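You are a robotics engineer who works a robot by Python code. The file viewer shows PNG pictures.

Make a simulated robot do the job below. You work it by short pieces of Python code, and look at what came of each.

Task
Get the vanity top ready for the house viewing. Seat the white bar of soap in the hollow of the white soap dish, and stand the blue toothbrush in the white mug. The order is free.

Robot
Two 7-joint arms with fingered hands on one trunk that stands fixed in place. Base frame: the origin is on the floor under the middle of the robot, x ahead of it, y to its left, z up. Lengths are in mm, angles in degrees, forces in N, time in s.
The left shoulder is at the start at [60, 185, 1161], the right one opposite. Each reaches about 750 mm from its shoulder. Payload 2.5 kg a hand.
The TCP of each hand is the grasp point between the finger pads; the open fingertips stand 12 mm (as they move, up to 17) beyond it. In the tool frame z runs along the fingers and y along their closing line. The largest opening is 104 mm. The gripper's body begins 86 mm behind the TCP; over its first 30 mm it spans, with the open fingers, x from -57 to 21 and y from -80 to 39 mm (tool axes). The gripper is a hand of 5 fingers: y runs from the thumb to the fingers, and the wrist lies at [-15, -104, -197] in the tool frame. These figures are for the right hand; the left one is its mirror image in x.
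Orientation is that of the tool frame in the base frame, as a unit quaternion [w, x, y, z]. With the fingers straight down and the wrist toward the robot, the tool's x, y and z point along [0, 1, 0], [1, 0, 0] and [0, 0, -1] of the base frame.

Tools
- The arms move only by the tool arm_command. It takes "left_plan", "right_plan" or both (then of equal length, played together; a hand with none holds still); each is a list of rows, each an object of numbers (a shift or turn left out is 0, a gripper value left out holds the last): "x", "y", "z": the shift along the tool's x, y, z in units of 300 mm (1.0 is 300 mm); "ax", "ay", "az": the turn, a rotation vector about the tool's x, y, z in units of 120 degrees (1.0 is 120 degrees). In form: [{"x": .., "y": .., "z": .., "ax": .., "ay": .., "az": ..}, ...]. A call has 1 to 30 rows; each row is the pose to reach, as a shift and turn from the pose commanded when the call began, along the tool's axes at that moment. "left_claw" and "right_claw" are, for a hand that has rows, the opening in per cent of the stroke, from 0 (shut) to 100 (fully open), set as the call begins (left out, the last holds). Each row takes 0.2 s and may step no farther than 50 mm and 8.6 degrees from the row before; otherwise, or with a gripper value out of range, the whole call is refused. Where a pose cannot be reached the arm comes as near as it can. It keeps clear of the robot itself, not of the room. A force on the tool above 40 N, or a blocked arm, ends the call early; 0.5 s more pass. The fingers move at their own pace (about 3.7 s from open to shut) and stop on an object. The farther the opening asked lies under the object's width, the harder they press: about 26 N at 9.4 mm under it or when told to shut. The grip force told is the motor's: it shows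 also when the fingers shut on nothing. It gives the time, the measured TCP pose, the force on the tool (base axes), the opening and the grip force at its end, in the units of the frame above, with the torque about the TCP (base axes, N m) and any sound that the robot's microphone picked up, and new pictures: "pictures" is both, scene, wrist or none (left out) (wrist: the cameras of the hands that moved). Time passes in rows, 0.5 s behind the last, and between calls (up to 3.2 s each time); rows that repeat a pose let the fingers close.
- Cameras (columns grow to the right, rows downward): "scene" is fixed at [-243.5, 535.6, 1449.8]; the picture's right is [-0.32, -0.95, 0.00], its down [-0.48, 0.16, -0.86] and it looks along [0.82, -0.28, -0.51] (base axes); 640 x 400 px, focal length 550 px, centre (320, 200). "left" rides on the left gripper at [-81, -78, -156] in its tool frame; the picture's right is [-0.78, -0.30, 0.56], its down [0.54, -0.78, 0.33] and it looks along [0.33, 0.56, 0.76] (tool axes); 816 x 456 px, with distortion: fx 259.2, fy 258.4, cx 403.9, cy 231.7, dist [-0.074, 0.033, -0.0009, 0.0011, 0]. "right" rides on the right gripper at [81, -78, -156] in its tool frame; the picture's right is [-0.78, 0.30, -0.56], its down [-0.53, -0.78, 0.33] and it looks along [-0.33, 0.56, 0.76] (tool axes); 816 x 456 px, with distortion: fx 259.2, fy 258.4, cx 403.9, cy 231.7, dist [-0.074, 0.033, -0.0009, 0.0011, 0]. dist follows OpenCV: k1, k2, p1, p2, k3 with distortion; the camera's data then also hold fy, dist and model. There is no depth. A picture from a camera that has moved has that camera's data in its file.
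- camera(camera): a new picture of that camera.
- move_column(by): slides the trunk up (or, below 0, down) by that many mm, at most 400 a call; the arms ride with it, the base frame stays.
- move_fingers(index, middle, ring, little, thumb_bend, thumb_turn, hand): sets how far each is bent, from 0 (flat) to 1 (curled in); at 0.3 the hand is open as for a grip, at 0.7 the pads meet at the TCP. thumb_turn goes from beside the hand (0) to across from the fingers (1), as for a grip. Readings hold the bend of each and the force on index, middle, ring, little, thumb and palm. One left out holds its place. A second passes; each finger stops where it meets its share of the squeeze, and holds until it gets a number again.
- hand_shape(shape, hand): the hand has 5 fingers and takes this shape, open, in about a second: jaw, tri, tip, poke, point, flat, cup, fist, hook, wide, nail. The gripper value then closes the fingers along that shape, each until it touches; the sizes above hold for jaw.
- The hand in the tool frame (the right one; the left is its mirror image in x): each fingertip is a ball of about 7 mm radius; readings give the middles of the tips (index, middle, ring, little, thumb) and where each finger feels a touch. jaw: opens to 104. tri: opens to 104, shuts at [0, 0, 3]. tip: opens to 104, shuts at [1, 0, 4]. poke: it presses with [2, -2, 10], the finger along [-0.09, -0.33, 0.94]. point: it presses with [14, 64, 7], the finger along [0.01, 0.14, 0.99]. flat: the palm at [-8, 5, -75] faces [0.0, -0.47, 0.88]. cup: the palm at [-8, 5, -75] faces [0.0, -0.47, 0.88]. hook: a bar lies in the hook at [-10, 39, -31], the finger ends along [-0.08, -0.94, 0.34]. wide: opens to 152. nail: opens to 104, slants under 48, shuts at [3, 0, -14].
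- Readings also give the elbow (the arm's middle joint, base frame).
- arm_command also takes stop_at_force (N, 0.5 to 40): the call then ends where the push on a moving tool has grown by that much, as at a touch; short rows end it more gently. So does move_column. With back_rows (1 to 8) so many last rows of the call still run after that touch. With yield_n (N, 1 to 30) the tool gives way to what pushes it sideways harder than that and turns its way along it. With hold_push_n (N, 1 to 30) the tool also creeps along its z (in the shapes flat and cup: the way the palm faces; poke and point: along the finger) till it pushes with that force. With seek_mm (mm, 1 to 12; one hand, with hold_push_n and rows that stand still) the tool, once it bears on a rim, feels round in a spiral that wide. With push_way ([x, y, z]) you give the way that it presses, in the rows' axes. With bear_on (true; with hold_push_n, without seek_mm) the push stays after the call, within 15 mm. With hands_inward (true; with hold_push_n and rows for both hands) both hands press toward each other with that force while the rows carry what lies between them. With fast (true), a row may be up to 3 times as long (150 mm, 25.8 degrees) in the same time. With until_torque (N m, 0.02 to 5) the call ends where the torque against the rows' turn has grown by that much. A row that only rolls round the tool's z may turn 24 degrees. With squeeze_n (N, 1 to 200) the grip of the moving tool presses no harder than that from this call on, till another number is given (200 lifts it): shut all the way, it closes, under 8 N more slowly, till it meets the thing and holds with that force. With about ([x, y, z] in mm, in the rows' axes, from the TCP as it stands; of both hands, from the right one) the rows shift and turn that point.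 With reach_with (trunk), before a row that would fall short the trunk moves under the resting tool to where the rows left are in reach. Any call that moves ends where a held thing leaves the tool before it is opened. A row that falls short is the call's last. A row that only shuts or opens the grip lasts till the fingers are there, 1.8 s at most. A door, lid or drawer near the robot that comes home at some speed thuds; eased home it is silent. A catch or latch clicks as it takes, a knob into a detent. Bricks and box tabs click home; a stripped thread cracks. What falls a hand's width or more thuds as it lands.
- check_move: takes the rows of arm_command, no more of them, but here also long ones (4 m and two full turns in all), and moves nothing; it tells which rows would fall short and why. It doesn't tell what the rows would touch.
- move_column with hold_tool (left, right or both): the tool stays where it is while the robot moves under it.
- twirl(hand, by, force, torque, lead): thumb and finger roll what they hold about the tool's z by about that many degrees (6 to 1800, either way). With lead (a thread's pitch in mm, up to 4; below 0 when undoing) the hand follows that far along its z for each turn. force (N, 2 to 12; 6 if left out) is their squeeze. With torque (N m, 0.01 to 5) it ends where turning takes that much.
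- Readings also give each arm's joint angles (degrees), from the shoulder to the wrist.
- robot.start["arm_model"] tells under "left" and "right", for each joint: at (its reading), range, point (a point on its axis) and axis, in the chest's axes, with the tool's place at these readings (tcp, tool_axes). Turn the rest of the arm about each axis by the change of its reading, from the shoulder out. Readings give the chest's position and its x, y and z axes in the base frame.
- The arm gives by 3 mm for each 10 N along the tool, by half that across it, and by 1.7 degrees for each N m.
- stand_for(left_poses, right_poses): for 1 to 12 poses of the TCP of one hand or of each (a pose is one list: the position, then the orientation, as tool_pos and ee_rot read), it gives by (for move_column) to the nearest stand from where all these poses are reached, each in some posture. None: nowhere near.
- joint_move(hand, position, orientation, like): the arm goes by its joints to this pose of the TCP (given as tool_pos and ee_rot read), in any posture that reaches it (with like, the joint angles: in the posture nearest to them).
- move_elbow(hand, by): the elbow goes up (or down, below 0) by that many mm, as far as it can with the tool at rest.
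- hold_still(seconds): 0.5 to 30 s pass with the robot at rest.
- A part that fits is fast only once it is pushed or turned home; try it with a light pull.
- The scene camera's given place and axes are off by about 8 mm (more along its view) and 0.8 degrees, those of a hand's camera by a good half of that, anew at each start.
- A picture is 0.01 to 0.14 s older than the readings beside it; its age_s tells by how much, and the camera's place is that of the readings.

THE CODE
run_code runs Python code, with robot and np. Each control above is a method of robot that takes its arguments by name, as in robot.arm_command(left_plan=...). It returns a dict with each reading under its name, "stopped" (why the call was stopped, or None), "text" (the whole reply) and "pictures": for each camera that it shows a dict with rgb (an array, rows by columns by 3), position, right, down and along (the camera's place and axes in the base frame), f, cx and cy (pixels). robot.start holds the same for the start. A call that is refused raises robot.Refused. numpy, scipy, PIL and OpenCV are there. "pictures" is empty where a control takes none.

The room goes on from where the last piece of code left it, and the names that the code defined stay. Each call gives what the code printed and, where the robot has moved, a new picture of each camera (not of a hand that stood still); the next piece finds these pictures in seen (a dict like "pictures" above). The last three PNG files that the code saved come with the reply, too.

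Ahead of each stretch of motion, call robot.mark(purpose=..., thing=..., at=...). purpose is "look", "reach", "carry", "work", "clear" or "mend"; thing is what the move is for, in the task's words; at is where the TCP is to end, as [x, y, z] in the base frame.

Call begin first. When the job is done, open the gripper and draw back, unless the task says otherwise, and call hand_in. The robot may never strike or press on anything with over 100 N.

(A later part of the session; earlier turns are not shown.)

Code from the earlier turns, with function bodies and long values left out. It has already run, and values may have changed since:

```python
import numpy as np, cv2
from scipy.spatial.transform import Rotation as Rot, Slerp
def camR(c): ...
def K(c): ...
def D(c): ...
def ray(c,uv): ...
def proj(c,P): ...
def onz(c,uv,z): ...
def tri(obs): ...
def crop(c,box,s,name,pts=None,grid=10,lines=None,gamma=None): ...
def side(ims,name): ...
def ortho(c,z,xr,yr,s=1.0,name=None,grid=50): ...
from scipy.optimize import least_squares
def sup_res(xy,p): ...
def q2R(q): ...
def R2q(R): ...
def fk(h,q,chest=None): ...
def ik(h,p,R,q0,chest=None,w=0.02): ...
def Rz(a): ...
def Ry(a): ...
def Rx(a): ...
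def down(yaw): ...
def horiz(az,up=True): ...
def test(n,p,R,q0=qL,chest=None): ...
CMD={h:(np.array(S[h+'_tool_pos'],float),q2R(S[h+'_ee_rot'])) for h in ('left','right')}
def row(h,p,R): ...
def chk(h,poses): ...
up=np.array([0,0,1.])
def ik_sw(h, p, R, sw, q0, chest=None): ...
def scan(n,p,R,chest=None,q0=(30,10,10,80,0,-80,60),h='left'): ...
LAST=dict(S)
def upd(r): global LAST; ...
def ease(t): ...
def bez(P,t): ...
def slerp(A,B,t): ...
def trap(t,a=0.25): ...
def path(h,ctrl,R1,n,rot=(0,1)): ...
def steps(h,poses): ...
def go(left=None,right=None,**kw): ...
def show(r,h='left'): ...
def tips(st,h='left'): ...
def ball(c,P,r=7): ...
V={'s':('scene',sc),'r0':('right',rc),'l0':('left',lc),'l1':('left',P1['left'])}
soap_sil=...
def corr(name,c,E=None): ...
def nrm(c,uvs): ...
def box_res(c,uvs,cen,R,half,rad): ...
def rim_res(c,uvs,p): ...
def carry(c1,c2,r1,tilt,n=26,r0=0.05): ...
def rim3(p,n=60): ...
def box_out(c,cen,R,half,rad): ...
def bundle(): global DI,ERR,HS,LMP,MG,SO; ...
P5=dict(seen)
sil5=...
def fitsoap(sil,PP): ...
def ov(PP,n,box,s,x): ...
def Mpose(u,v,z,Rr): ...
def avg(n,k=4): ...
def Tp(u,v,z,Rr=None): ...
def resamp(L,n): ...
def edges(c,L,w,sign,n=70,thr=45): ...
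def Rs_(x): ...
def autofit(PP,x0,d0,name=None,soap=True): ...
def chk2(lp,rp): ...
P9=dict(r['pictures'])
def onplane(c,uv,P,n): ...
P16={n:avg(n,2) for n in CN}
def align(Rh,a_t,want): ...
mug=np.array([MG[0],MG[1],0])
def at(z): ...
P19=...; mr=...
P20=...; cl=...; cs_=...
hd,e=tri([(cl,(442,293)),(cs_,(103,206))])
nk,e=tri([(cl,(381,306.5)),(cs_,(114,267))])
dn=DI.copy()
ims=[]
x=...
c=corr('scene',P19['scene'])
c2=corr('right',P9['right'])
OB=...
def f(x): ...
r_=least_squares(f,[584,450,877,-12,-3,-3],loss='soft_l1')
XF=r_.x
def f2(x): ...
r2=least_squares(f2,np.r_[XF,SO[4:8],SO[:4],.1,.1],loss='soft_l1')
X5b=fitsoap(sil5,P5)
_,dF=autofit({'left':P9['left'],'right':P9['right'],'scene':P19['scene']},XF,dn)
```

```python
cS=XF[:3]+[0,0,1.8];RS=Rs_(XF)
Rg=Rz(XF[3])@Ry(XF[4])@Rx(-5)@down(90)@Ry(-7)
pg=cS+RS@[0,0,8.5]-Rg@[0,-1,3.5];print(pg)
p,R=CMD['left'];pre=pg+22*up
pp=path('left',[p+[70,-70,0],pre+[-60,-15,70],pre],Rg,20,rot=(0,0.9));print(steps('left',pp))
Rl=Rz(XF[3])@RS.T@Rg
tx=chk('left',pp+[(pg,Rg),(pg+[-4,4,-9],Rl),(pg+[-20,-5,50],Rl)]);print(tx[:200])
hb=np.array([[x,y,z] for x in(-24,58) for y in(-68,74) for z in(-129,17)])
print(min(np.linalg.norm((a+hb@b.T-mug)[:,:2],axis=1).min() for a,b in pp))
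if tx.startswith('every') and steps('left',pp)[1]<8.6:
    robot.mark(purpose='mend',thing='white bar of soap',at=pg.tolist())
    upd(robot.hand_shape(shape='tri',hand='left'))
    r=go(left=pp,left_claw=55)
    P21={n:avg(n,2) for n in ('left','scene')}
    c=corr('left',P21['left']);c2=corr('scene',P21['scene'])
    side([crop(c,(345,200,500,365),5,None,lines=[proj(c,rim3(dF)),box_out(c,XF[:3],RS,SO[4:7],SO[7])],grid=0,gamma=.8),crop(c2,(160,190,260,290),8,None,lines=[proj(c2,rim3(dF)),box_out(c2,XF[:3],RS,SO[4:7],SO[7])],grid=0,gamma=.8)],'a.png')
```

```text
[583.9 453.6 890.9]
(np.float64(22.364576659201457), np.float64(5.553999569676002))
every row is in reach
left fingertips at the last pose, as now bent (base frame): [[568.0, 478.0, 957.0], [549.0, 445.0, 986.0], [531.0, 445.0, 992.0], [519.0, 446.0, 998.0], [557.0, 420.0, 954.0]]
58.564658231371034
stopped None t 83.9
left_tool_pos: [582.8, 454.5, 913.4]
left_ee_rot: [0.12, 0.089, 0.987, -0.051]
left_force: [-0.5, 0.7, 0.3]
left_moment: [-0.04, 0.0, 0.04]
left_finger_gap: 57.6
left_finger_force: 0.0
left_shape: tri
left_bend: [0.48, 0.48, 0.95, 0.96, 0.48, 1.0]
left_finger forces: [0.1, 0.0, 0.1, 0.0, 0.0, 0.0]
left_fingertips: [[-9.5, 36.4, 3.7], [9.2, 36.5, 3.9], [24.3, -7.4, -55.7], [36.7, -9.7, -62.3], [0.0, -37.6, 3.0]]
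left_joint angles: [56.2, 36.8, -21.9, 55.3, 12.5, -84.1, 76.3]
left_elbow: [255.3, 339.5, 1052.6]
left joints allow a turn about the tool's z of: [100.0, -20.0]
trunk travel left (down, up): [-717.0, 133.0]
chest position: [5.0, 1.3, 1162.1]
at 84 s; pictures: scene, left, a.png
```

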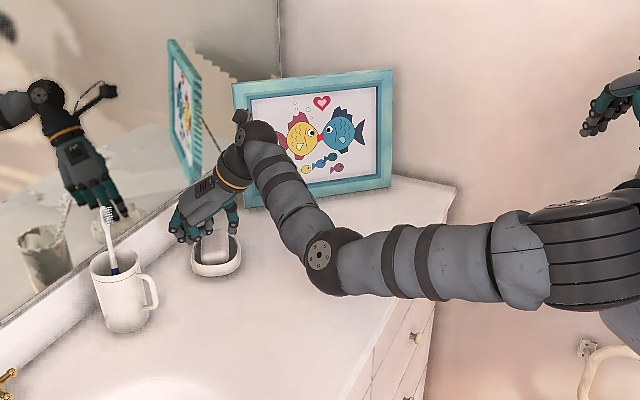

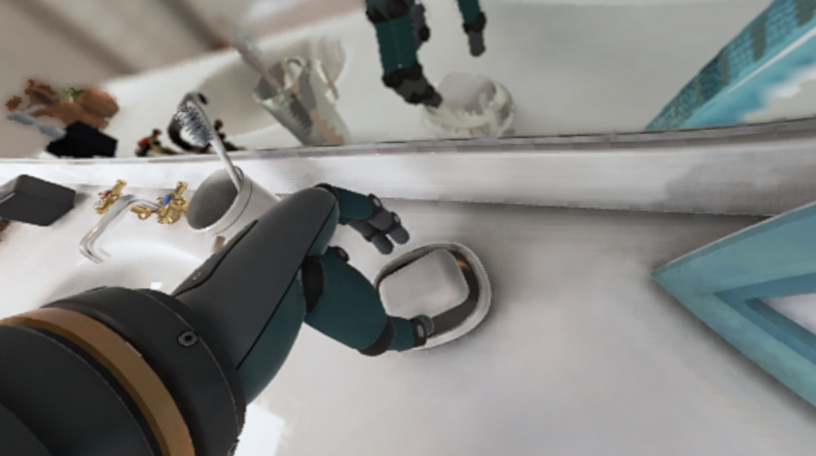

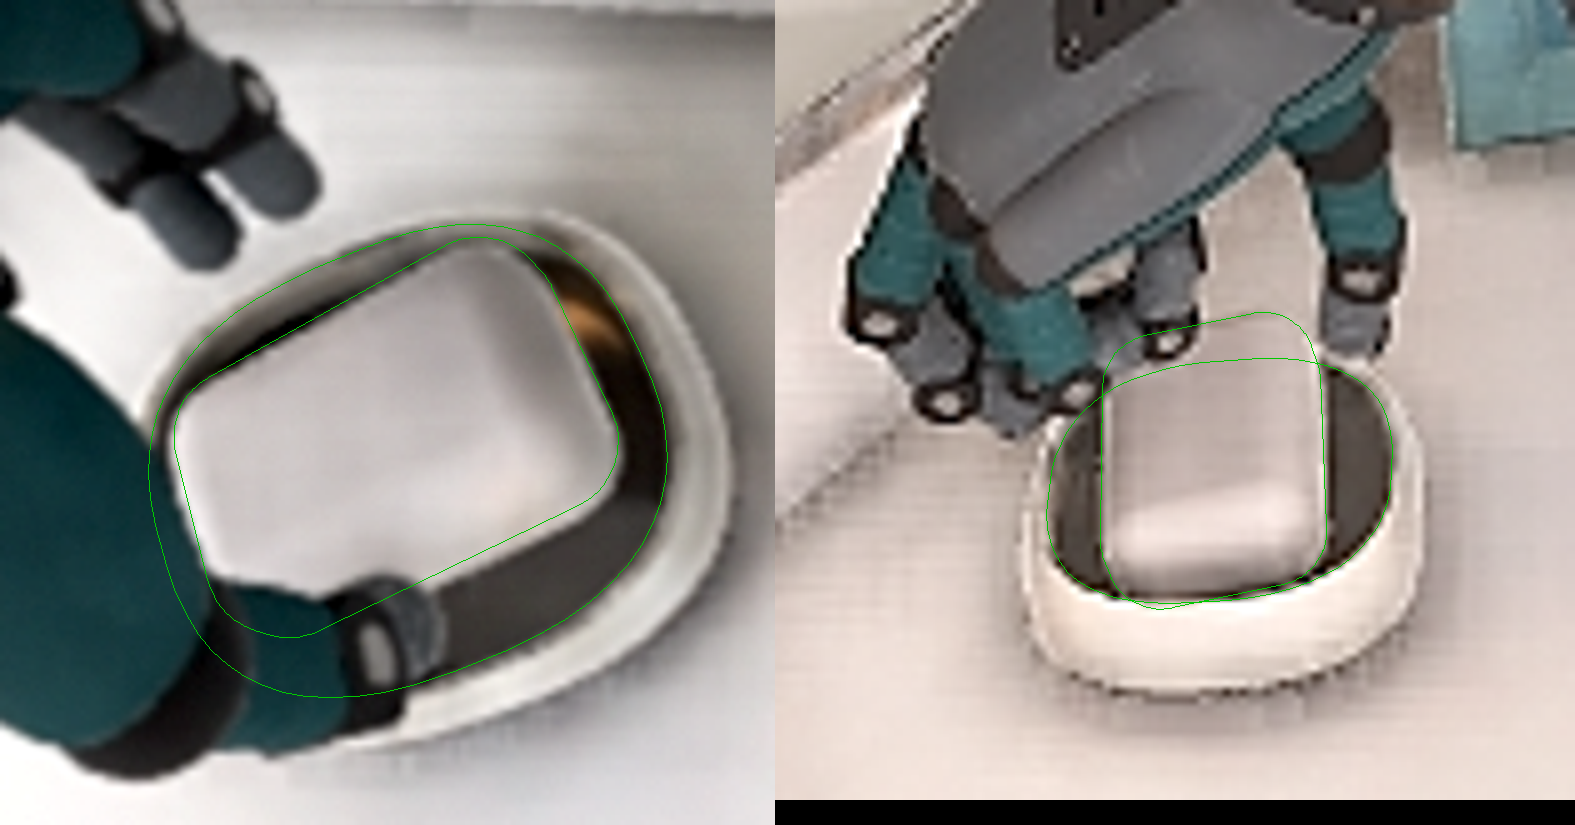

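```python
p,R=CMD['left'];g=pg+[0,-1,0]
pp=[(np.r_[(p+(g-p)*min(1,2*t))[:2],p[2]+(g[2]-p[2])*t],Rg) for t in (.22,.44,.64,.8,.92,1)]
r=go(left=pp,left_claw=51,stop_at_force=2.5)
if r['stopped'] is None: r=go(left=[CMD['left']],left_claw=0,squeeze_n=12)
def look(name='a.png',x=None,d=None):
    PP={n:avg(n,2) for n in ('left','scene')};x=XF if x is None else x;d=dF if d is None else d
    c=corr('left',PP['left']);c2=corr('scene',PP['scene'])
    side([crop(c,(345,200,500,365),5,None,lines=[proj(c,rim3(d)),box_out(c,x[:3],Rs_(x),SO[4:7],SO[7])],grid=0,gamma=.8),crop(c2,(160,190,260,290),8,None,lines=[proj(c2,rim3(d)),box_out(c2,x[:3],Rs_(x),SO[4:7],SO[7])],grid=0,gamma=.8)],name);return PP
P22=look();ST22=dict(LAST)
```

```text
stopped None t 85.4
left_tool_pos: [583.6, 453.0, 891.0]
left_ee_rot: [0.118, 0.087, 0.988, -0.056]
left_force: [-0.3, -0.2, -0.8]
left_moment: [-0.01, 0.0, 0.03]
left_finger_gap: 52.4
left_finger_force: 0.0
left_shape: tri
left_bend: [0.5, 0.49, 0.95, 0.96, 0.5, 1.0]
left_finger forces: [0.0, 0.1, 0.0, 0.0, 0.1, 0.1]
left_fingertips: [[-9.0, 33.0, 4.0], [8.2, 34.4, 3.6], [24.6, -7.0, -54.3], [37.2, -8.5, -61.3], [-0.4, -34.1, 3.1]]
left_joint angles: [54.7, 35.7, -21.8, 52.9, 12.2, -81.1, 77.0]
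left_elbow: [253.1, 336.8, 1047.3]
left joints allow a turn about the tool's z of: [90.0, -20.0]
trunk travel left (down, up): [-717.0, 133.0]
chest position: [5.0, 1.3, 1162.1]
stopped None t 86.7
left_tool_pos: [584.0, 453.2, 890.9]
left_ee_rot: [0.118, 0.087, 0.988, -0.056]
left_force: [0.0, 0.1, -0.7]
left_mean force: [-0.05, 0.1, -0.15]
left_moment: [-0.02, -0.03, -0.03]
left_finger_gap: 42.8
left_finger_force: 12.6
left_shape: tri
left_bend: [0.53, 0.54, 0.99, 1.0, 0.54, 1.0]
left_finger forces: [5.5, 5.5, 0.0, 0.0, 11.0, 0.0]
left_fingertips: [[-7.8, 29.5, 3.9], [9.7, 29.6, 3.7], [23.9, -7.3, -61.2], [34.1, -7.9, -66.8], [-0.2, -30.2, 3.2]]
left_touch: [[-8.2, 23.9, 2.7], [9.5, 23.6, 4.0], -, -, [-0.3, -24.2, 2.9]]
left_joint angles: [54.8, 35.7, -21.8, 52.8, 12.2, -81.0, 77.0]
left_elbow: [253.1, 336.8, 1047.3]
left joints allow a turn about the tool's z of: [90.0, -20.0]
trunk travel left (down, up): [-717.0, 133.0]
chest position: [5.1, 1.4, 1162.1]
at 87 s; pictures: scene, left, a.png
```

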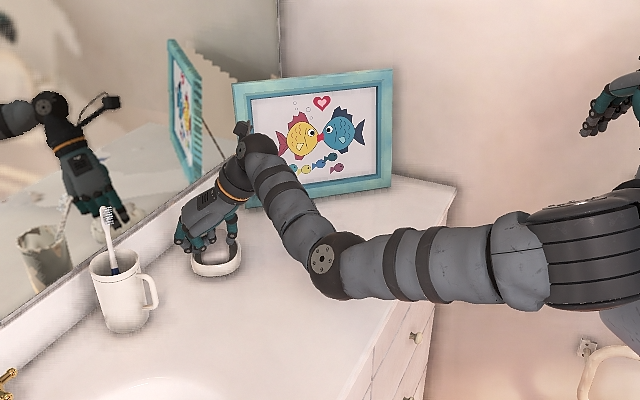

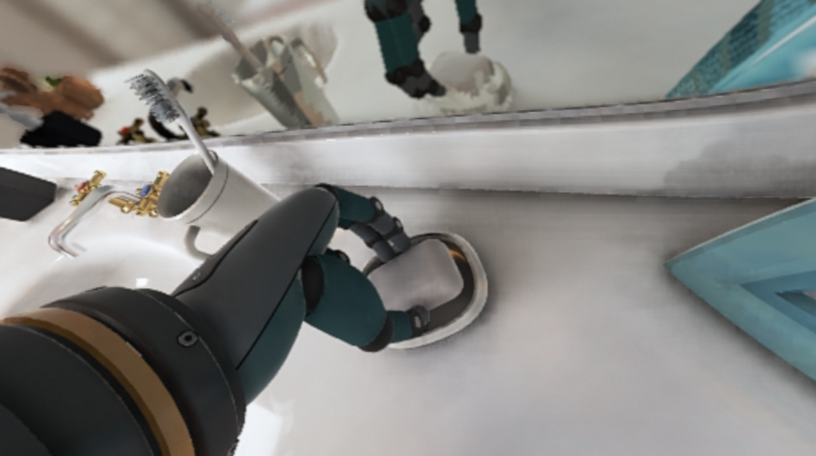

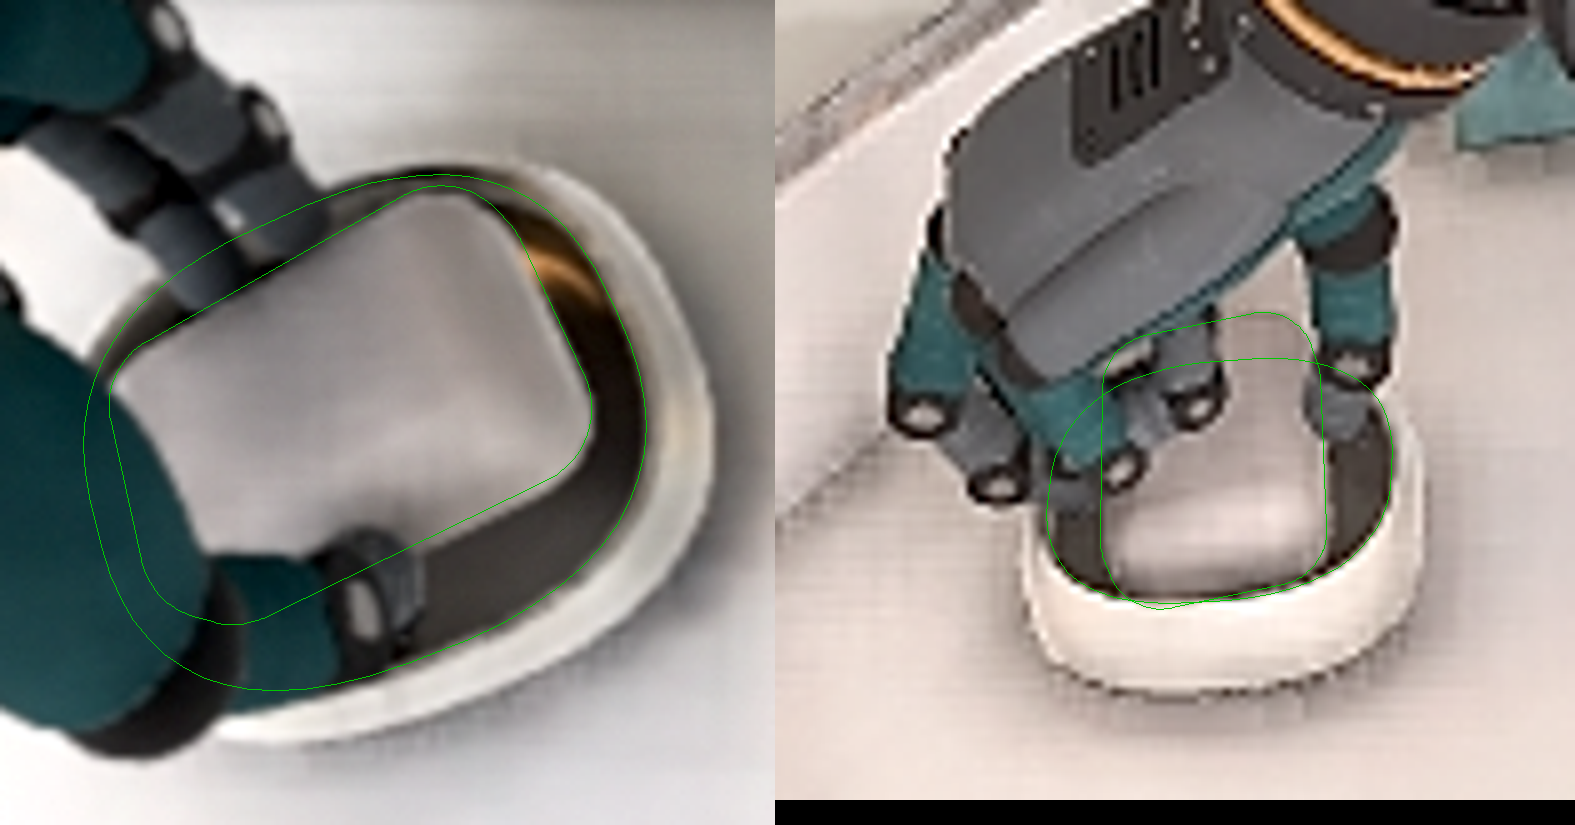

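```python
p0_,R0g=CMD['left'];FR0=cS+RS@(SO[4:7]*[1,-1,-1]);fr_t=R0g.T@(FR0-p0_);w=Rz(XF[3])@np.array([-0.837,0.547,0]);w2=np.cross(up,w)
def SP(k,dz,sh,lat=0,yaw=0):
    Rr=Rz(XF[3]+yaw)@Ry(XF[4]*k)@Rx(XF[5]*k)@RS.T@R0g;return (FR0+dz*up+sh*w+lat*w2-Rr@fr_t,Rr)
def frnow():
    p,R=CMD['left'];d=p+R@fr_t-FR0;print('FR corner: along',round(d@w,1),'across',round(d@w2,1),'dz',round(d[2],1))
pa=[SP(.9,1,0),SP(.75,2,.3),SP(.62,2.7,1.3),SP(.6,2.7,2.8),SP(.6,2.7,4.2),SP(.6,2.7,5)]
pb=[SP(.5,1,5.3),SP(.4,-.7,5.6),SP(.3,-2.4,5.8),SP(.2,-4.2,5.8),SP(.1,-6,5.8),SP(0,-8,5.8),SP(0,-10,5.6),SP(0,-12,5.4),SP(0,-13.5,5.2),SP(0,-15,5.2),SP(0,-16.5,5.2),SP(0,-18,5.2)]
print(np.array([a for a,_ in pa+pb]));tx=chk('left',pa+pb);print(tx[:100])
if tx.startswith('every'):
    robot.mark(purpose='mend',thing='white bar of soap',at=pb[-2][0].tolist())
    r=go(left=pa,stop_at_force=5);frnow();P23=look();ST23=dict(LAST)
```

```text
[[584.1 452.8 892.8]
 [584.1 452.5 895.1]
 [583.6 452.7 897. ]
 [582.5 453.6 897.2]
 [581.5 454.6 897.2]
 [580.9 455.1 897.2]
 [580.9 455.  896.3]
 [580.9 454.8 895.5]
 [580.9 454.5 894.7]
 [581.1 454.1 893.7]
 [581.4 453.6 892.7]
 [581.6 453.2 891.6]
 [581.8 453.1 889.6]
 [581.9 452.9 887.6]
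 [582.1 452.8 886.1]
 [582.1 452.8 884.6]
 [582.1 452.8 883.1]
 [582.1 452.8 881.6]]
every row is in reach
left fingertips at the last pose, as now bent (base frame): [[596.0, 480.0, 88
stopped None t 88.4
left_tool_pos: [582.1, 454.9, 897.4]
left_ee_rot: [0.096, 0.087, 0.991, -0.026]
left_force: [1.0, -0.6, 0.2]
left_moment: [-0.02, -0.02, 0.01]
left_finger_gap: 42.4
left_finger_force: 12.7
left_shape: tri
left_bend: [0.53, 0.54, 1.0, 1.0, 0.55, 1.0]
left_finger forces: [5.6, 5.7, 0.0, 0.0, 11.2, 0.1]
left_fingertips: [[-7.8, 29.5, 3.9], [9.2, 28.2, 4.2], [24.9, -5.3, -65.1], [37.3, -5.2, -70.1], [-0.2, -30.2, 3.2]]
left_touch: [[-7.8, 23.6, 2.8], [9.4, 24.3, 4.3], -, -, [0.4, -24.5, 3.2]]
left_joint angles: [56.2, 35.0, -24.1, 52.6, 9.1, -83.2, 77.3]
left_elbow: [257.9, 332.4, 1050.2]
left joints allow a turn about the tool's z of: [100.0, -20.0]
trunk travel left (down, up): [-717.0, 133.0]
chest position: [5.3, 1.3, 1162.1]
FR corner: along 3.9 across -0.6 dz 3.0
at 88 s; pictures: scene, left, a.png
```

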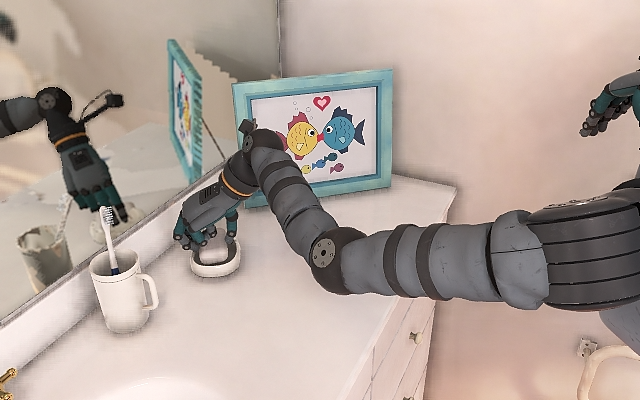

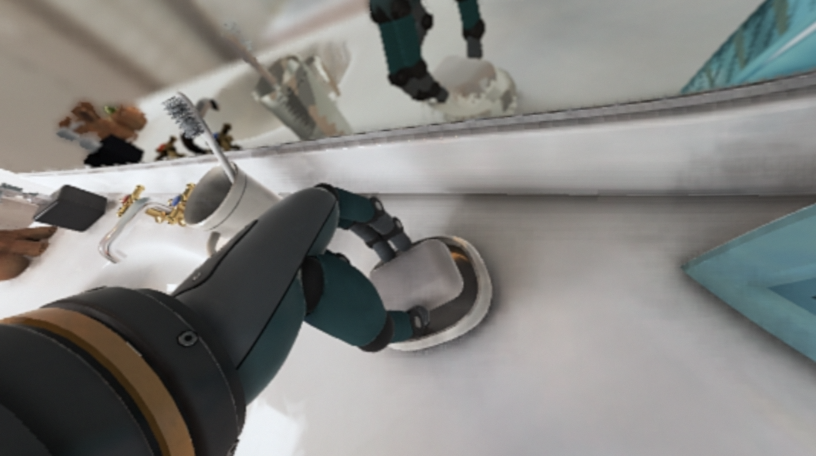

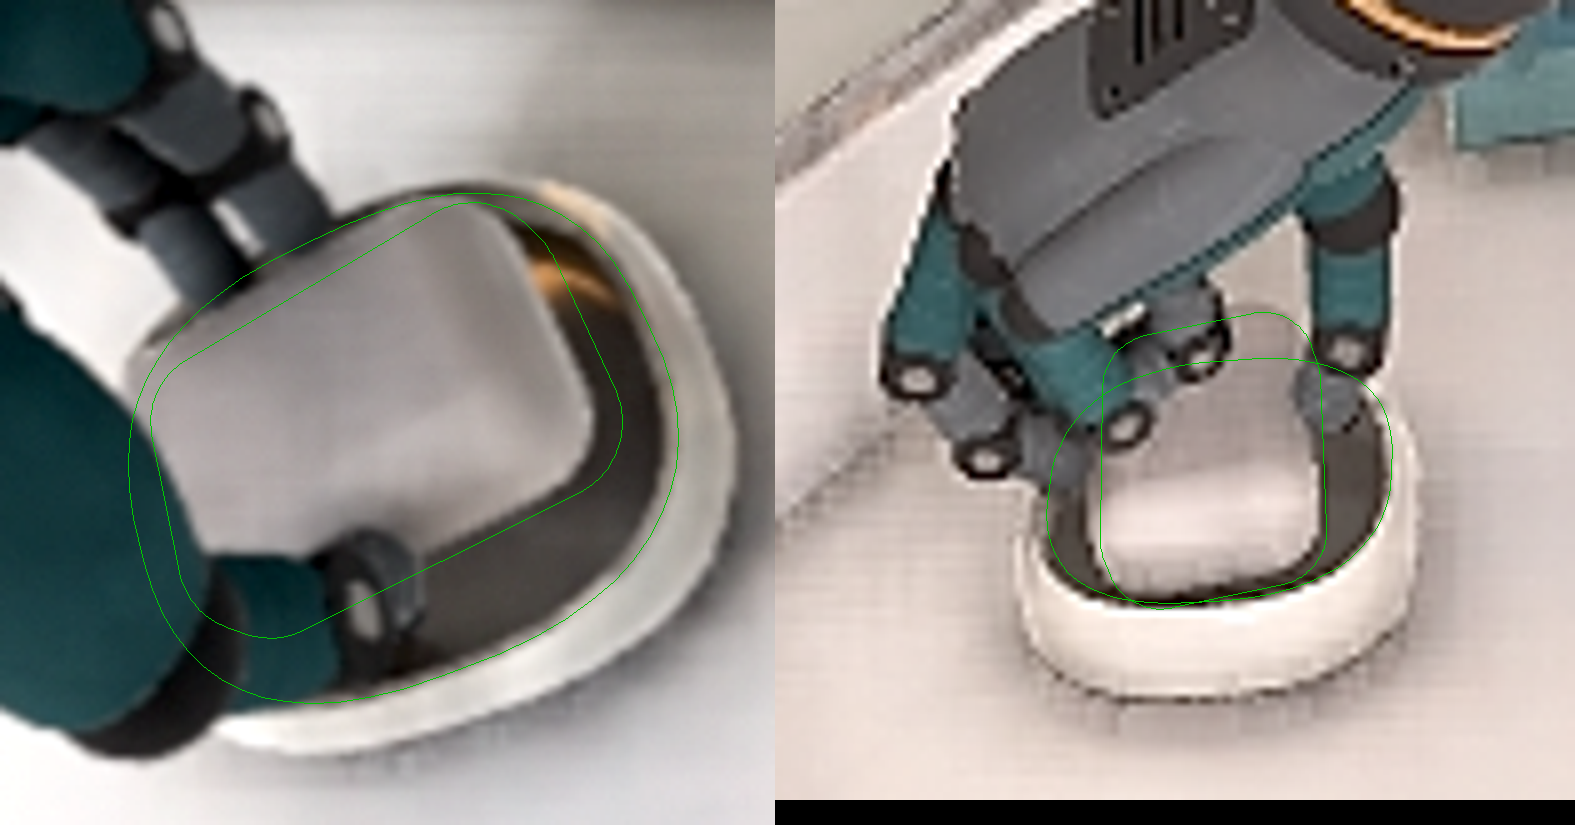

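```python
r=go(left=pb,stop_at_force=2.5);frnow();P24=look();ST24=dict(LAST)
p,R=CMD['left'];cn=p+R@R0g.T@(XF[:3]-p0_);Rn_=R@R0g.T@RS;print(cn,Rot.from_matrix(Rn_).as_euler('ZYX',degrees=True))
side([crop(PP['left'],(355,215,500,360),5,None,gamma=.8) for PP in (P23,P24)],'b.png')
```

```text
stopped stopped in row 12 (left hand): the force on the tool changed by as much as was asked; the commanded pose now lies on the row's line, as far along as the tool got t 91.7
left_tool_pos: [582.6, 451.7, 881.9]
left_ee_rot: [0.062, 0.089, 0.994, 0.023]
left_force: [0.0, 0.6, 0.3]
left_moment: [0.02, -0.03, 0.06]
left_finger_gap: 42.1
left_finger_force: 11.8
left_shape: tri
left_bend: [0.54, 0.54, 1.0, 1.0, 0.54, 1.0]
left_finger forces: [5.4, 5.8, 0.0, 0.1, 11.2, 0.0]
left_fingertips: [[-7.9, 27.9, 4.7], [9.2, 28.2, 4.2], [24.9, -5.3, -65.1], [37.3, -5.2, -70.1], [-0.2, -30.2, 3.2]]
left_touch: [[-7.5, 23.8, 3.1], [9.0, 22.9, 4.0], -, -, [0.2, -25.0, 3.4]]
left_joint angles: [57.4, 31.8, -28.4, 48.1, 3.4, -82.5, 78.8]
left_elbow: [264.8, 319.9, 1047.5]
left joints allow a turn about the tool's z of: [100.0, -10.0]
trunk travel left (down, up): [-717.0, 133.0]
chest position: [5.0, 1.0, 1162.1]
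stopped in row 12 (left hand): the force on the tool changed by as much as was asked; the commanded pose now lies on the row's line, as far along as the tool got
FR corner: along 4.1 across 0.4 dz -17.7
[582.6 451.6 868.2] [-10.1   0.1   0. ]
at 92 s; pictures: scene, left, a.png, b.png
```

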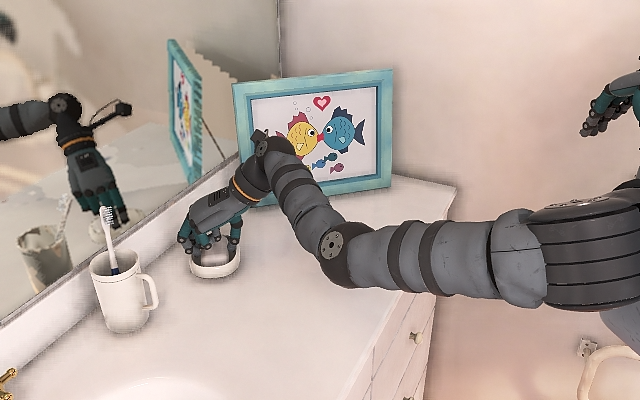

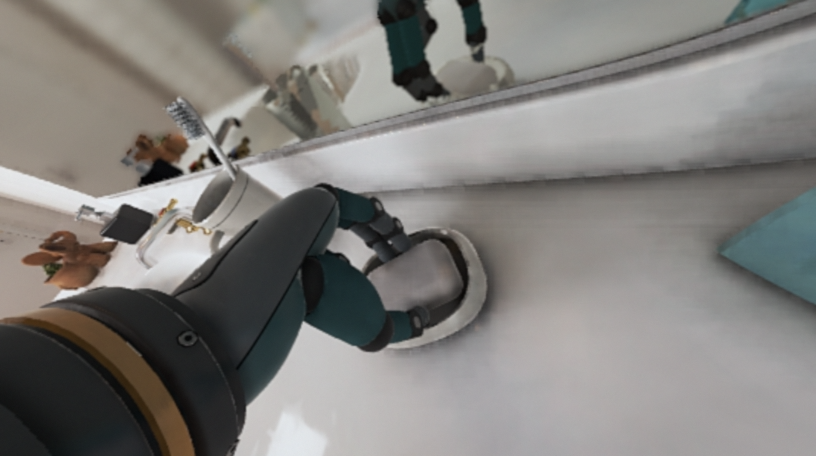

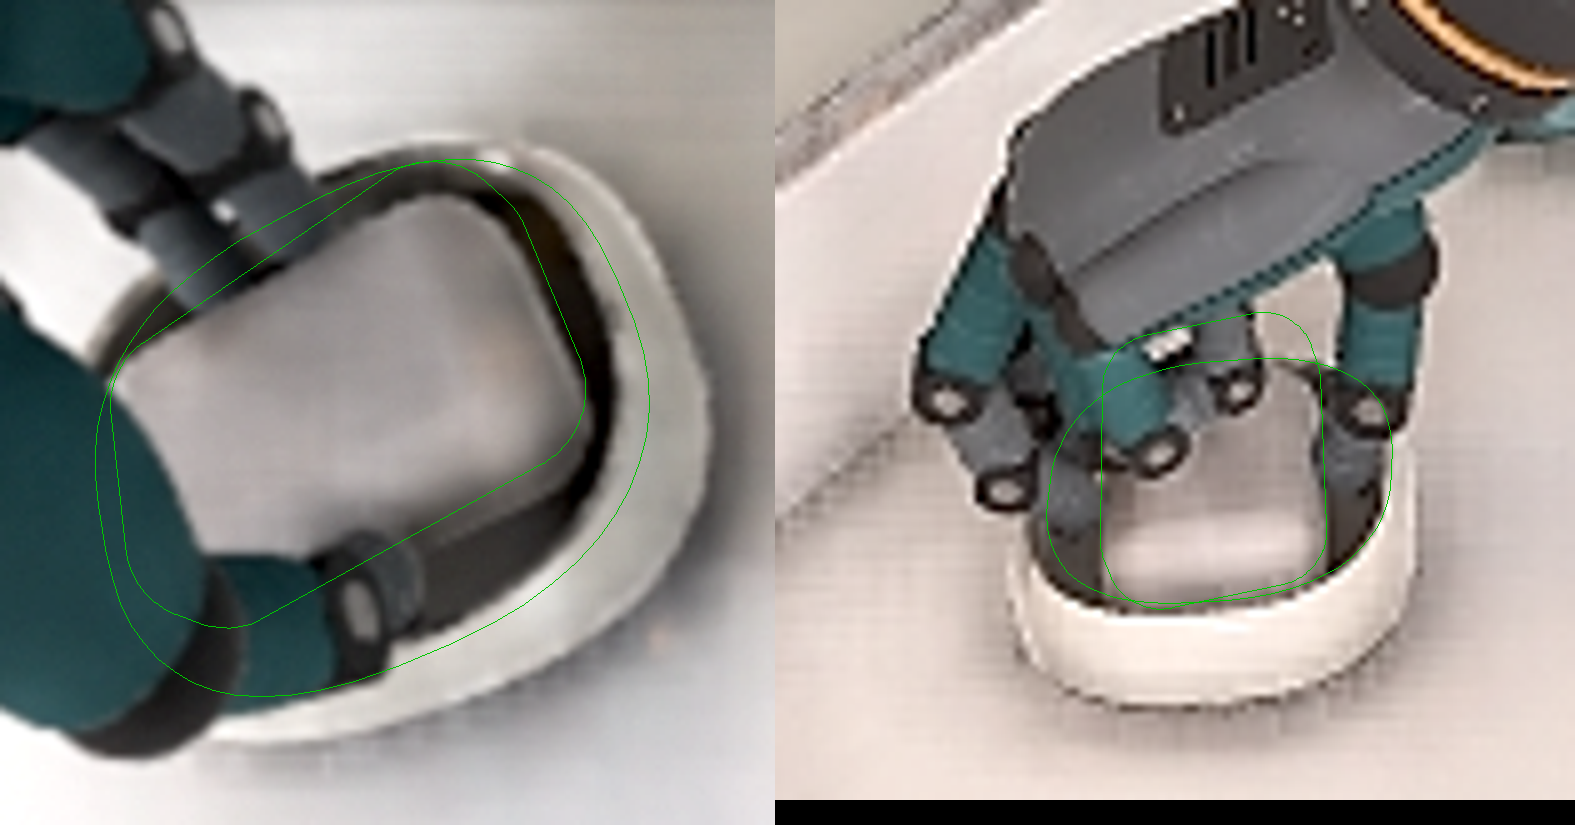

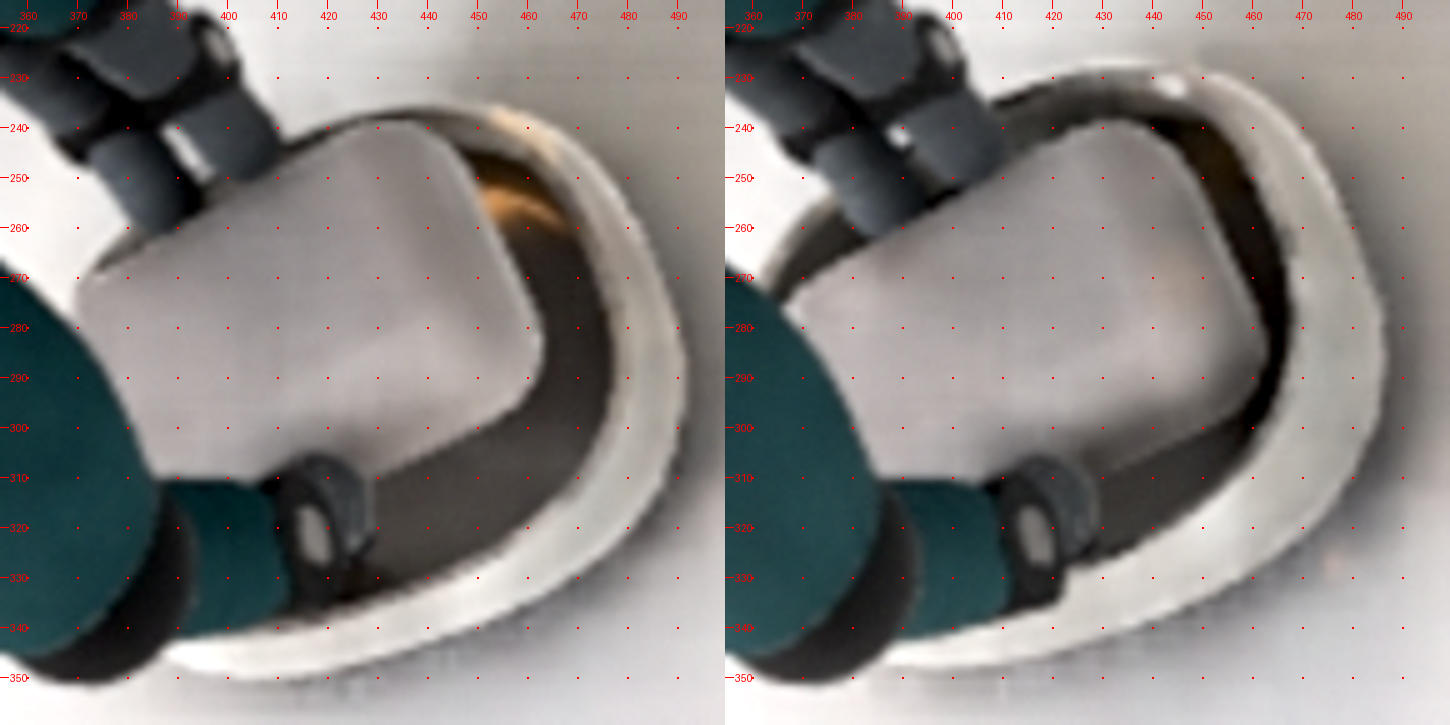

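```python
p,R=CMD['left'];e=np.array([490,380,1020.])
robot.mark(purpose='clear',thing='white bar of soap',at=e.tolist())
pp=[(p+d*up,R) for d in (0.1,0.3,0.8,2.5,6,12,21,33)]
a=pp[-1][0];Re=R@Ry(-8)
pp+=[(bez([a,a+55*up,e+[25,20,-20],e],t),slerp(R,Re,t)) for t in (.11,.24,.38,.52,.66,.8,.92,1)]
tx=chk('left',pp);print(steps('left',pp),tx[:200])
if tx.startswith('every'):
    r=go(left=pp,left_claw=46)
    P25={n:avg(n,3) for n in ('left','scene')}
    x=np.array([582.6,451.6,868.2,-10.1,0,0]);c=corr('left',P25['left']);c2=corr('scene',P25['scene']);L=proj(c,rim3(dF));lo=(L.min(0)-20).astype(int);hi=(L.max(0)+20).astype(int)
    side([crop(c,(*lo,*hi),7,None,lines=[box_out(c,x[:3],Rs_(x),SO[4:7],SO[7])],grid=0,gamma=.8),crop(c2,(75,195,260,345),6,None,lines=[box_out(c2,x[:3],Rs_(x),SO[4:7],SO[7]),proj(c2,mr)],grid=0,gamma=1)],'a.png')
    _=autofit(P25,x+[0,0,0,0,.1,.1],np.r_[581.5,452.5,-12,dF[3:]])
```

```text
(np.float64(25.41484050184293), np.float64(1.1200000000000008)) every row is in reach
left fingertips at the last pose, as now bent (base frame): [[503.0, 407.0, 1020.0], [486.0, 410.0, 1016.0], [447.0, 379.0, 1076.0], [434.0, 381.0, 1078.0], [485.0, 351.0, 1015.0
stopped None t 95.9
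left_tool_pos: [489.2, 381.2, 1019.5]
left_ee_rot: [0.13, 0.09, 0.987, 0.019]
left_force: [-0.1, 0.3, 0.6]
left_moment: [0.03, 0.0, 0.01]
left_finger_gap: 48.6
left_finger_force: 0.1
left_shape: tri
left_bend: [0.52, 0.51, 0.95, 0.96, 0.51, 1.0]
left_finger forces: [0.0, 0.0, 0.0, 0.0, 0.1, 0.0]
left_fingertips: [[-8.5, 30.7, 4.3], [8.7, 30.8, 4.5], [24.8, -6.6, -56.0], [37.1, -7.6, -61.8], [0.5, -33.2, 3.1]]
left_joint angles: [59.1, 56.1, -39.9, 103.7, 30.1, -115.3, 100.1]
left_elbow: [207.0, 400.9, 1091.4]
left joints allow a turn about the tool's z of: [200.0, -90.0]
trunk travel left (down, up): [-717.0, 133.0]
chest position: [3.2, 1.0, 1162.9]
soap [579.6 451.9 869.7 -10.1   1.3   4.2] dish [580.3 451.7 -13.5] rel [-0.7  0.  -3. ]
at 96 s; pictures: scene, left, a.png
```

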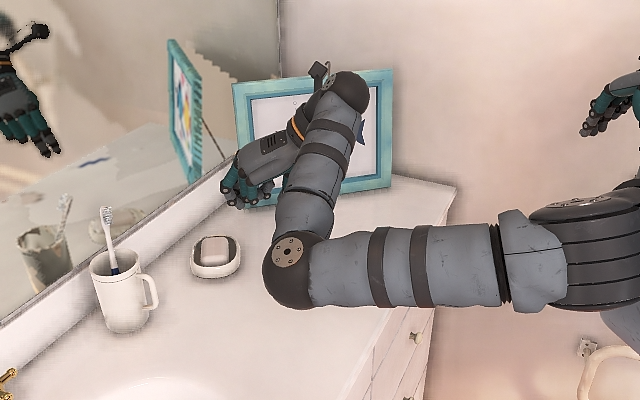

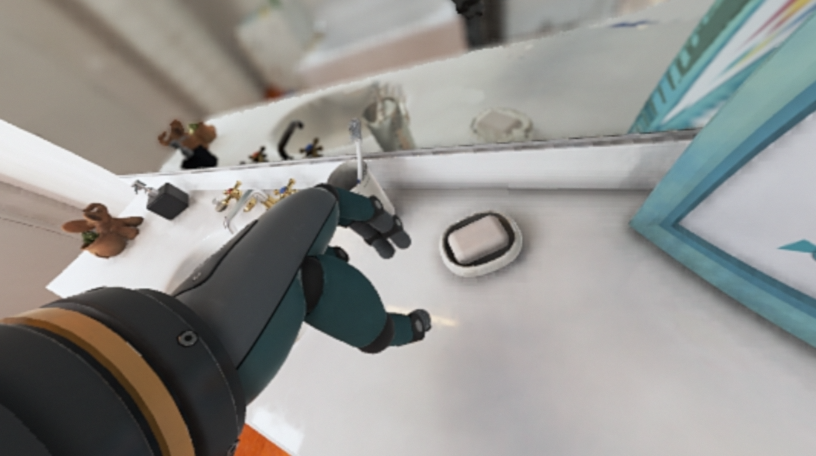

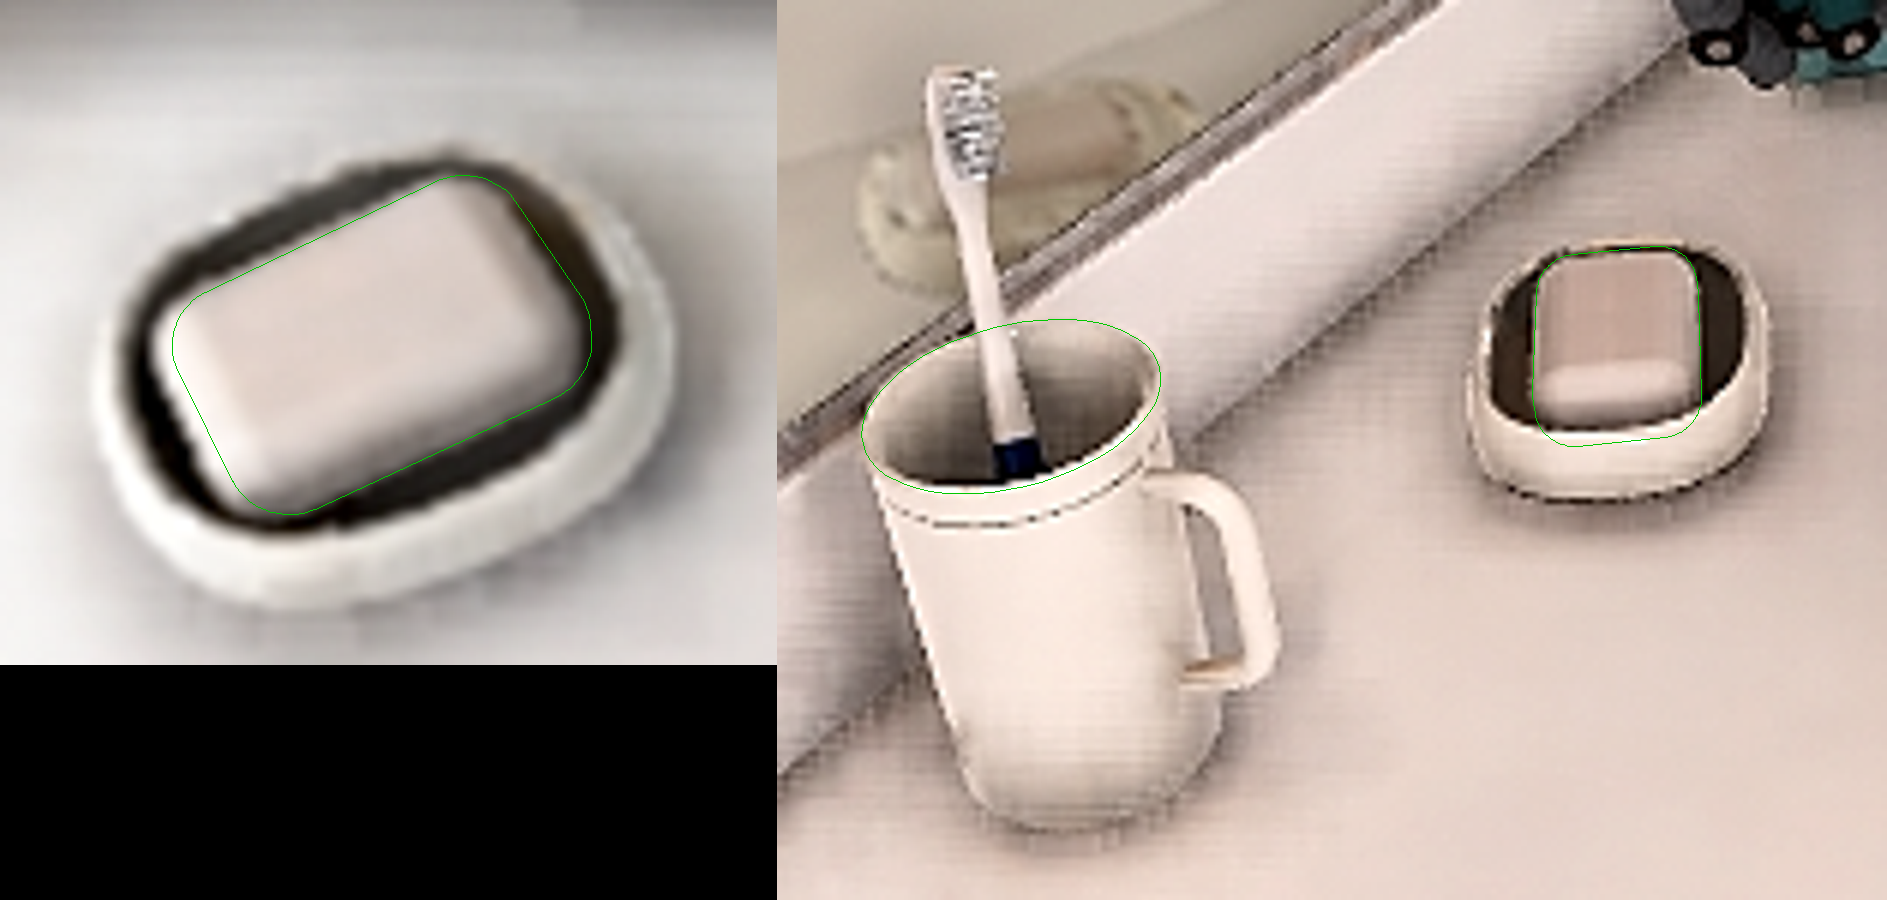

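Request:
hand_in()

```text
Handed in.
```

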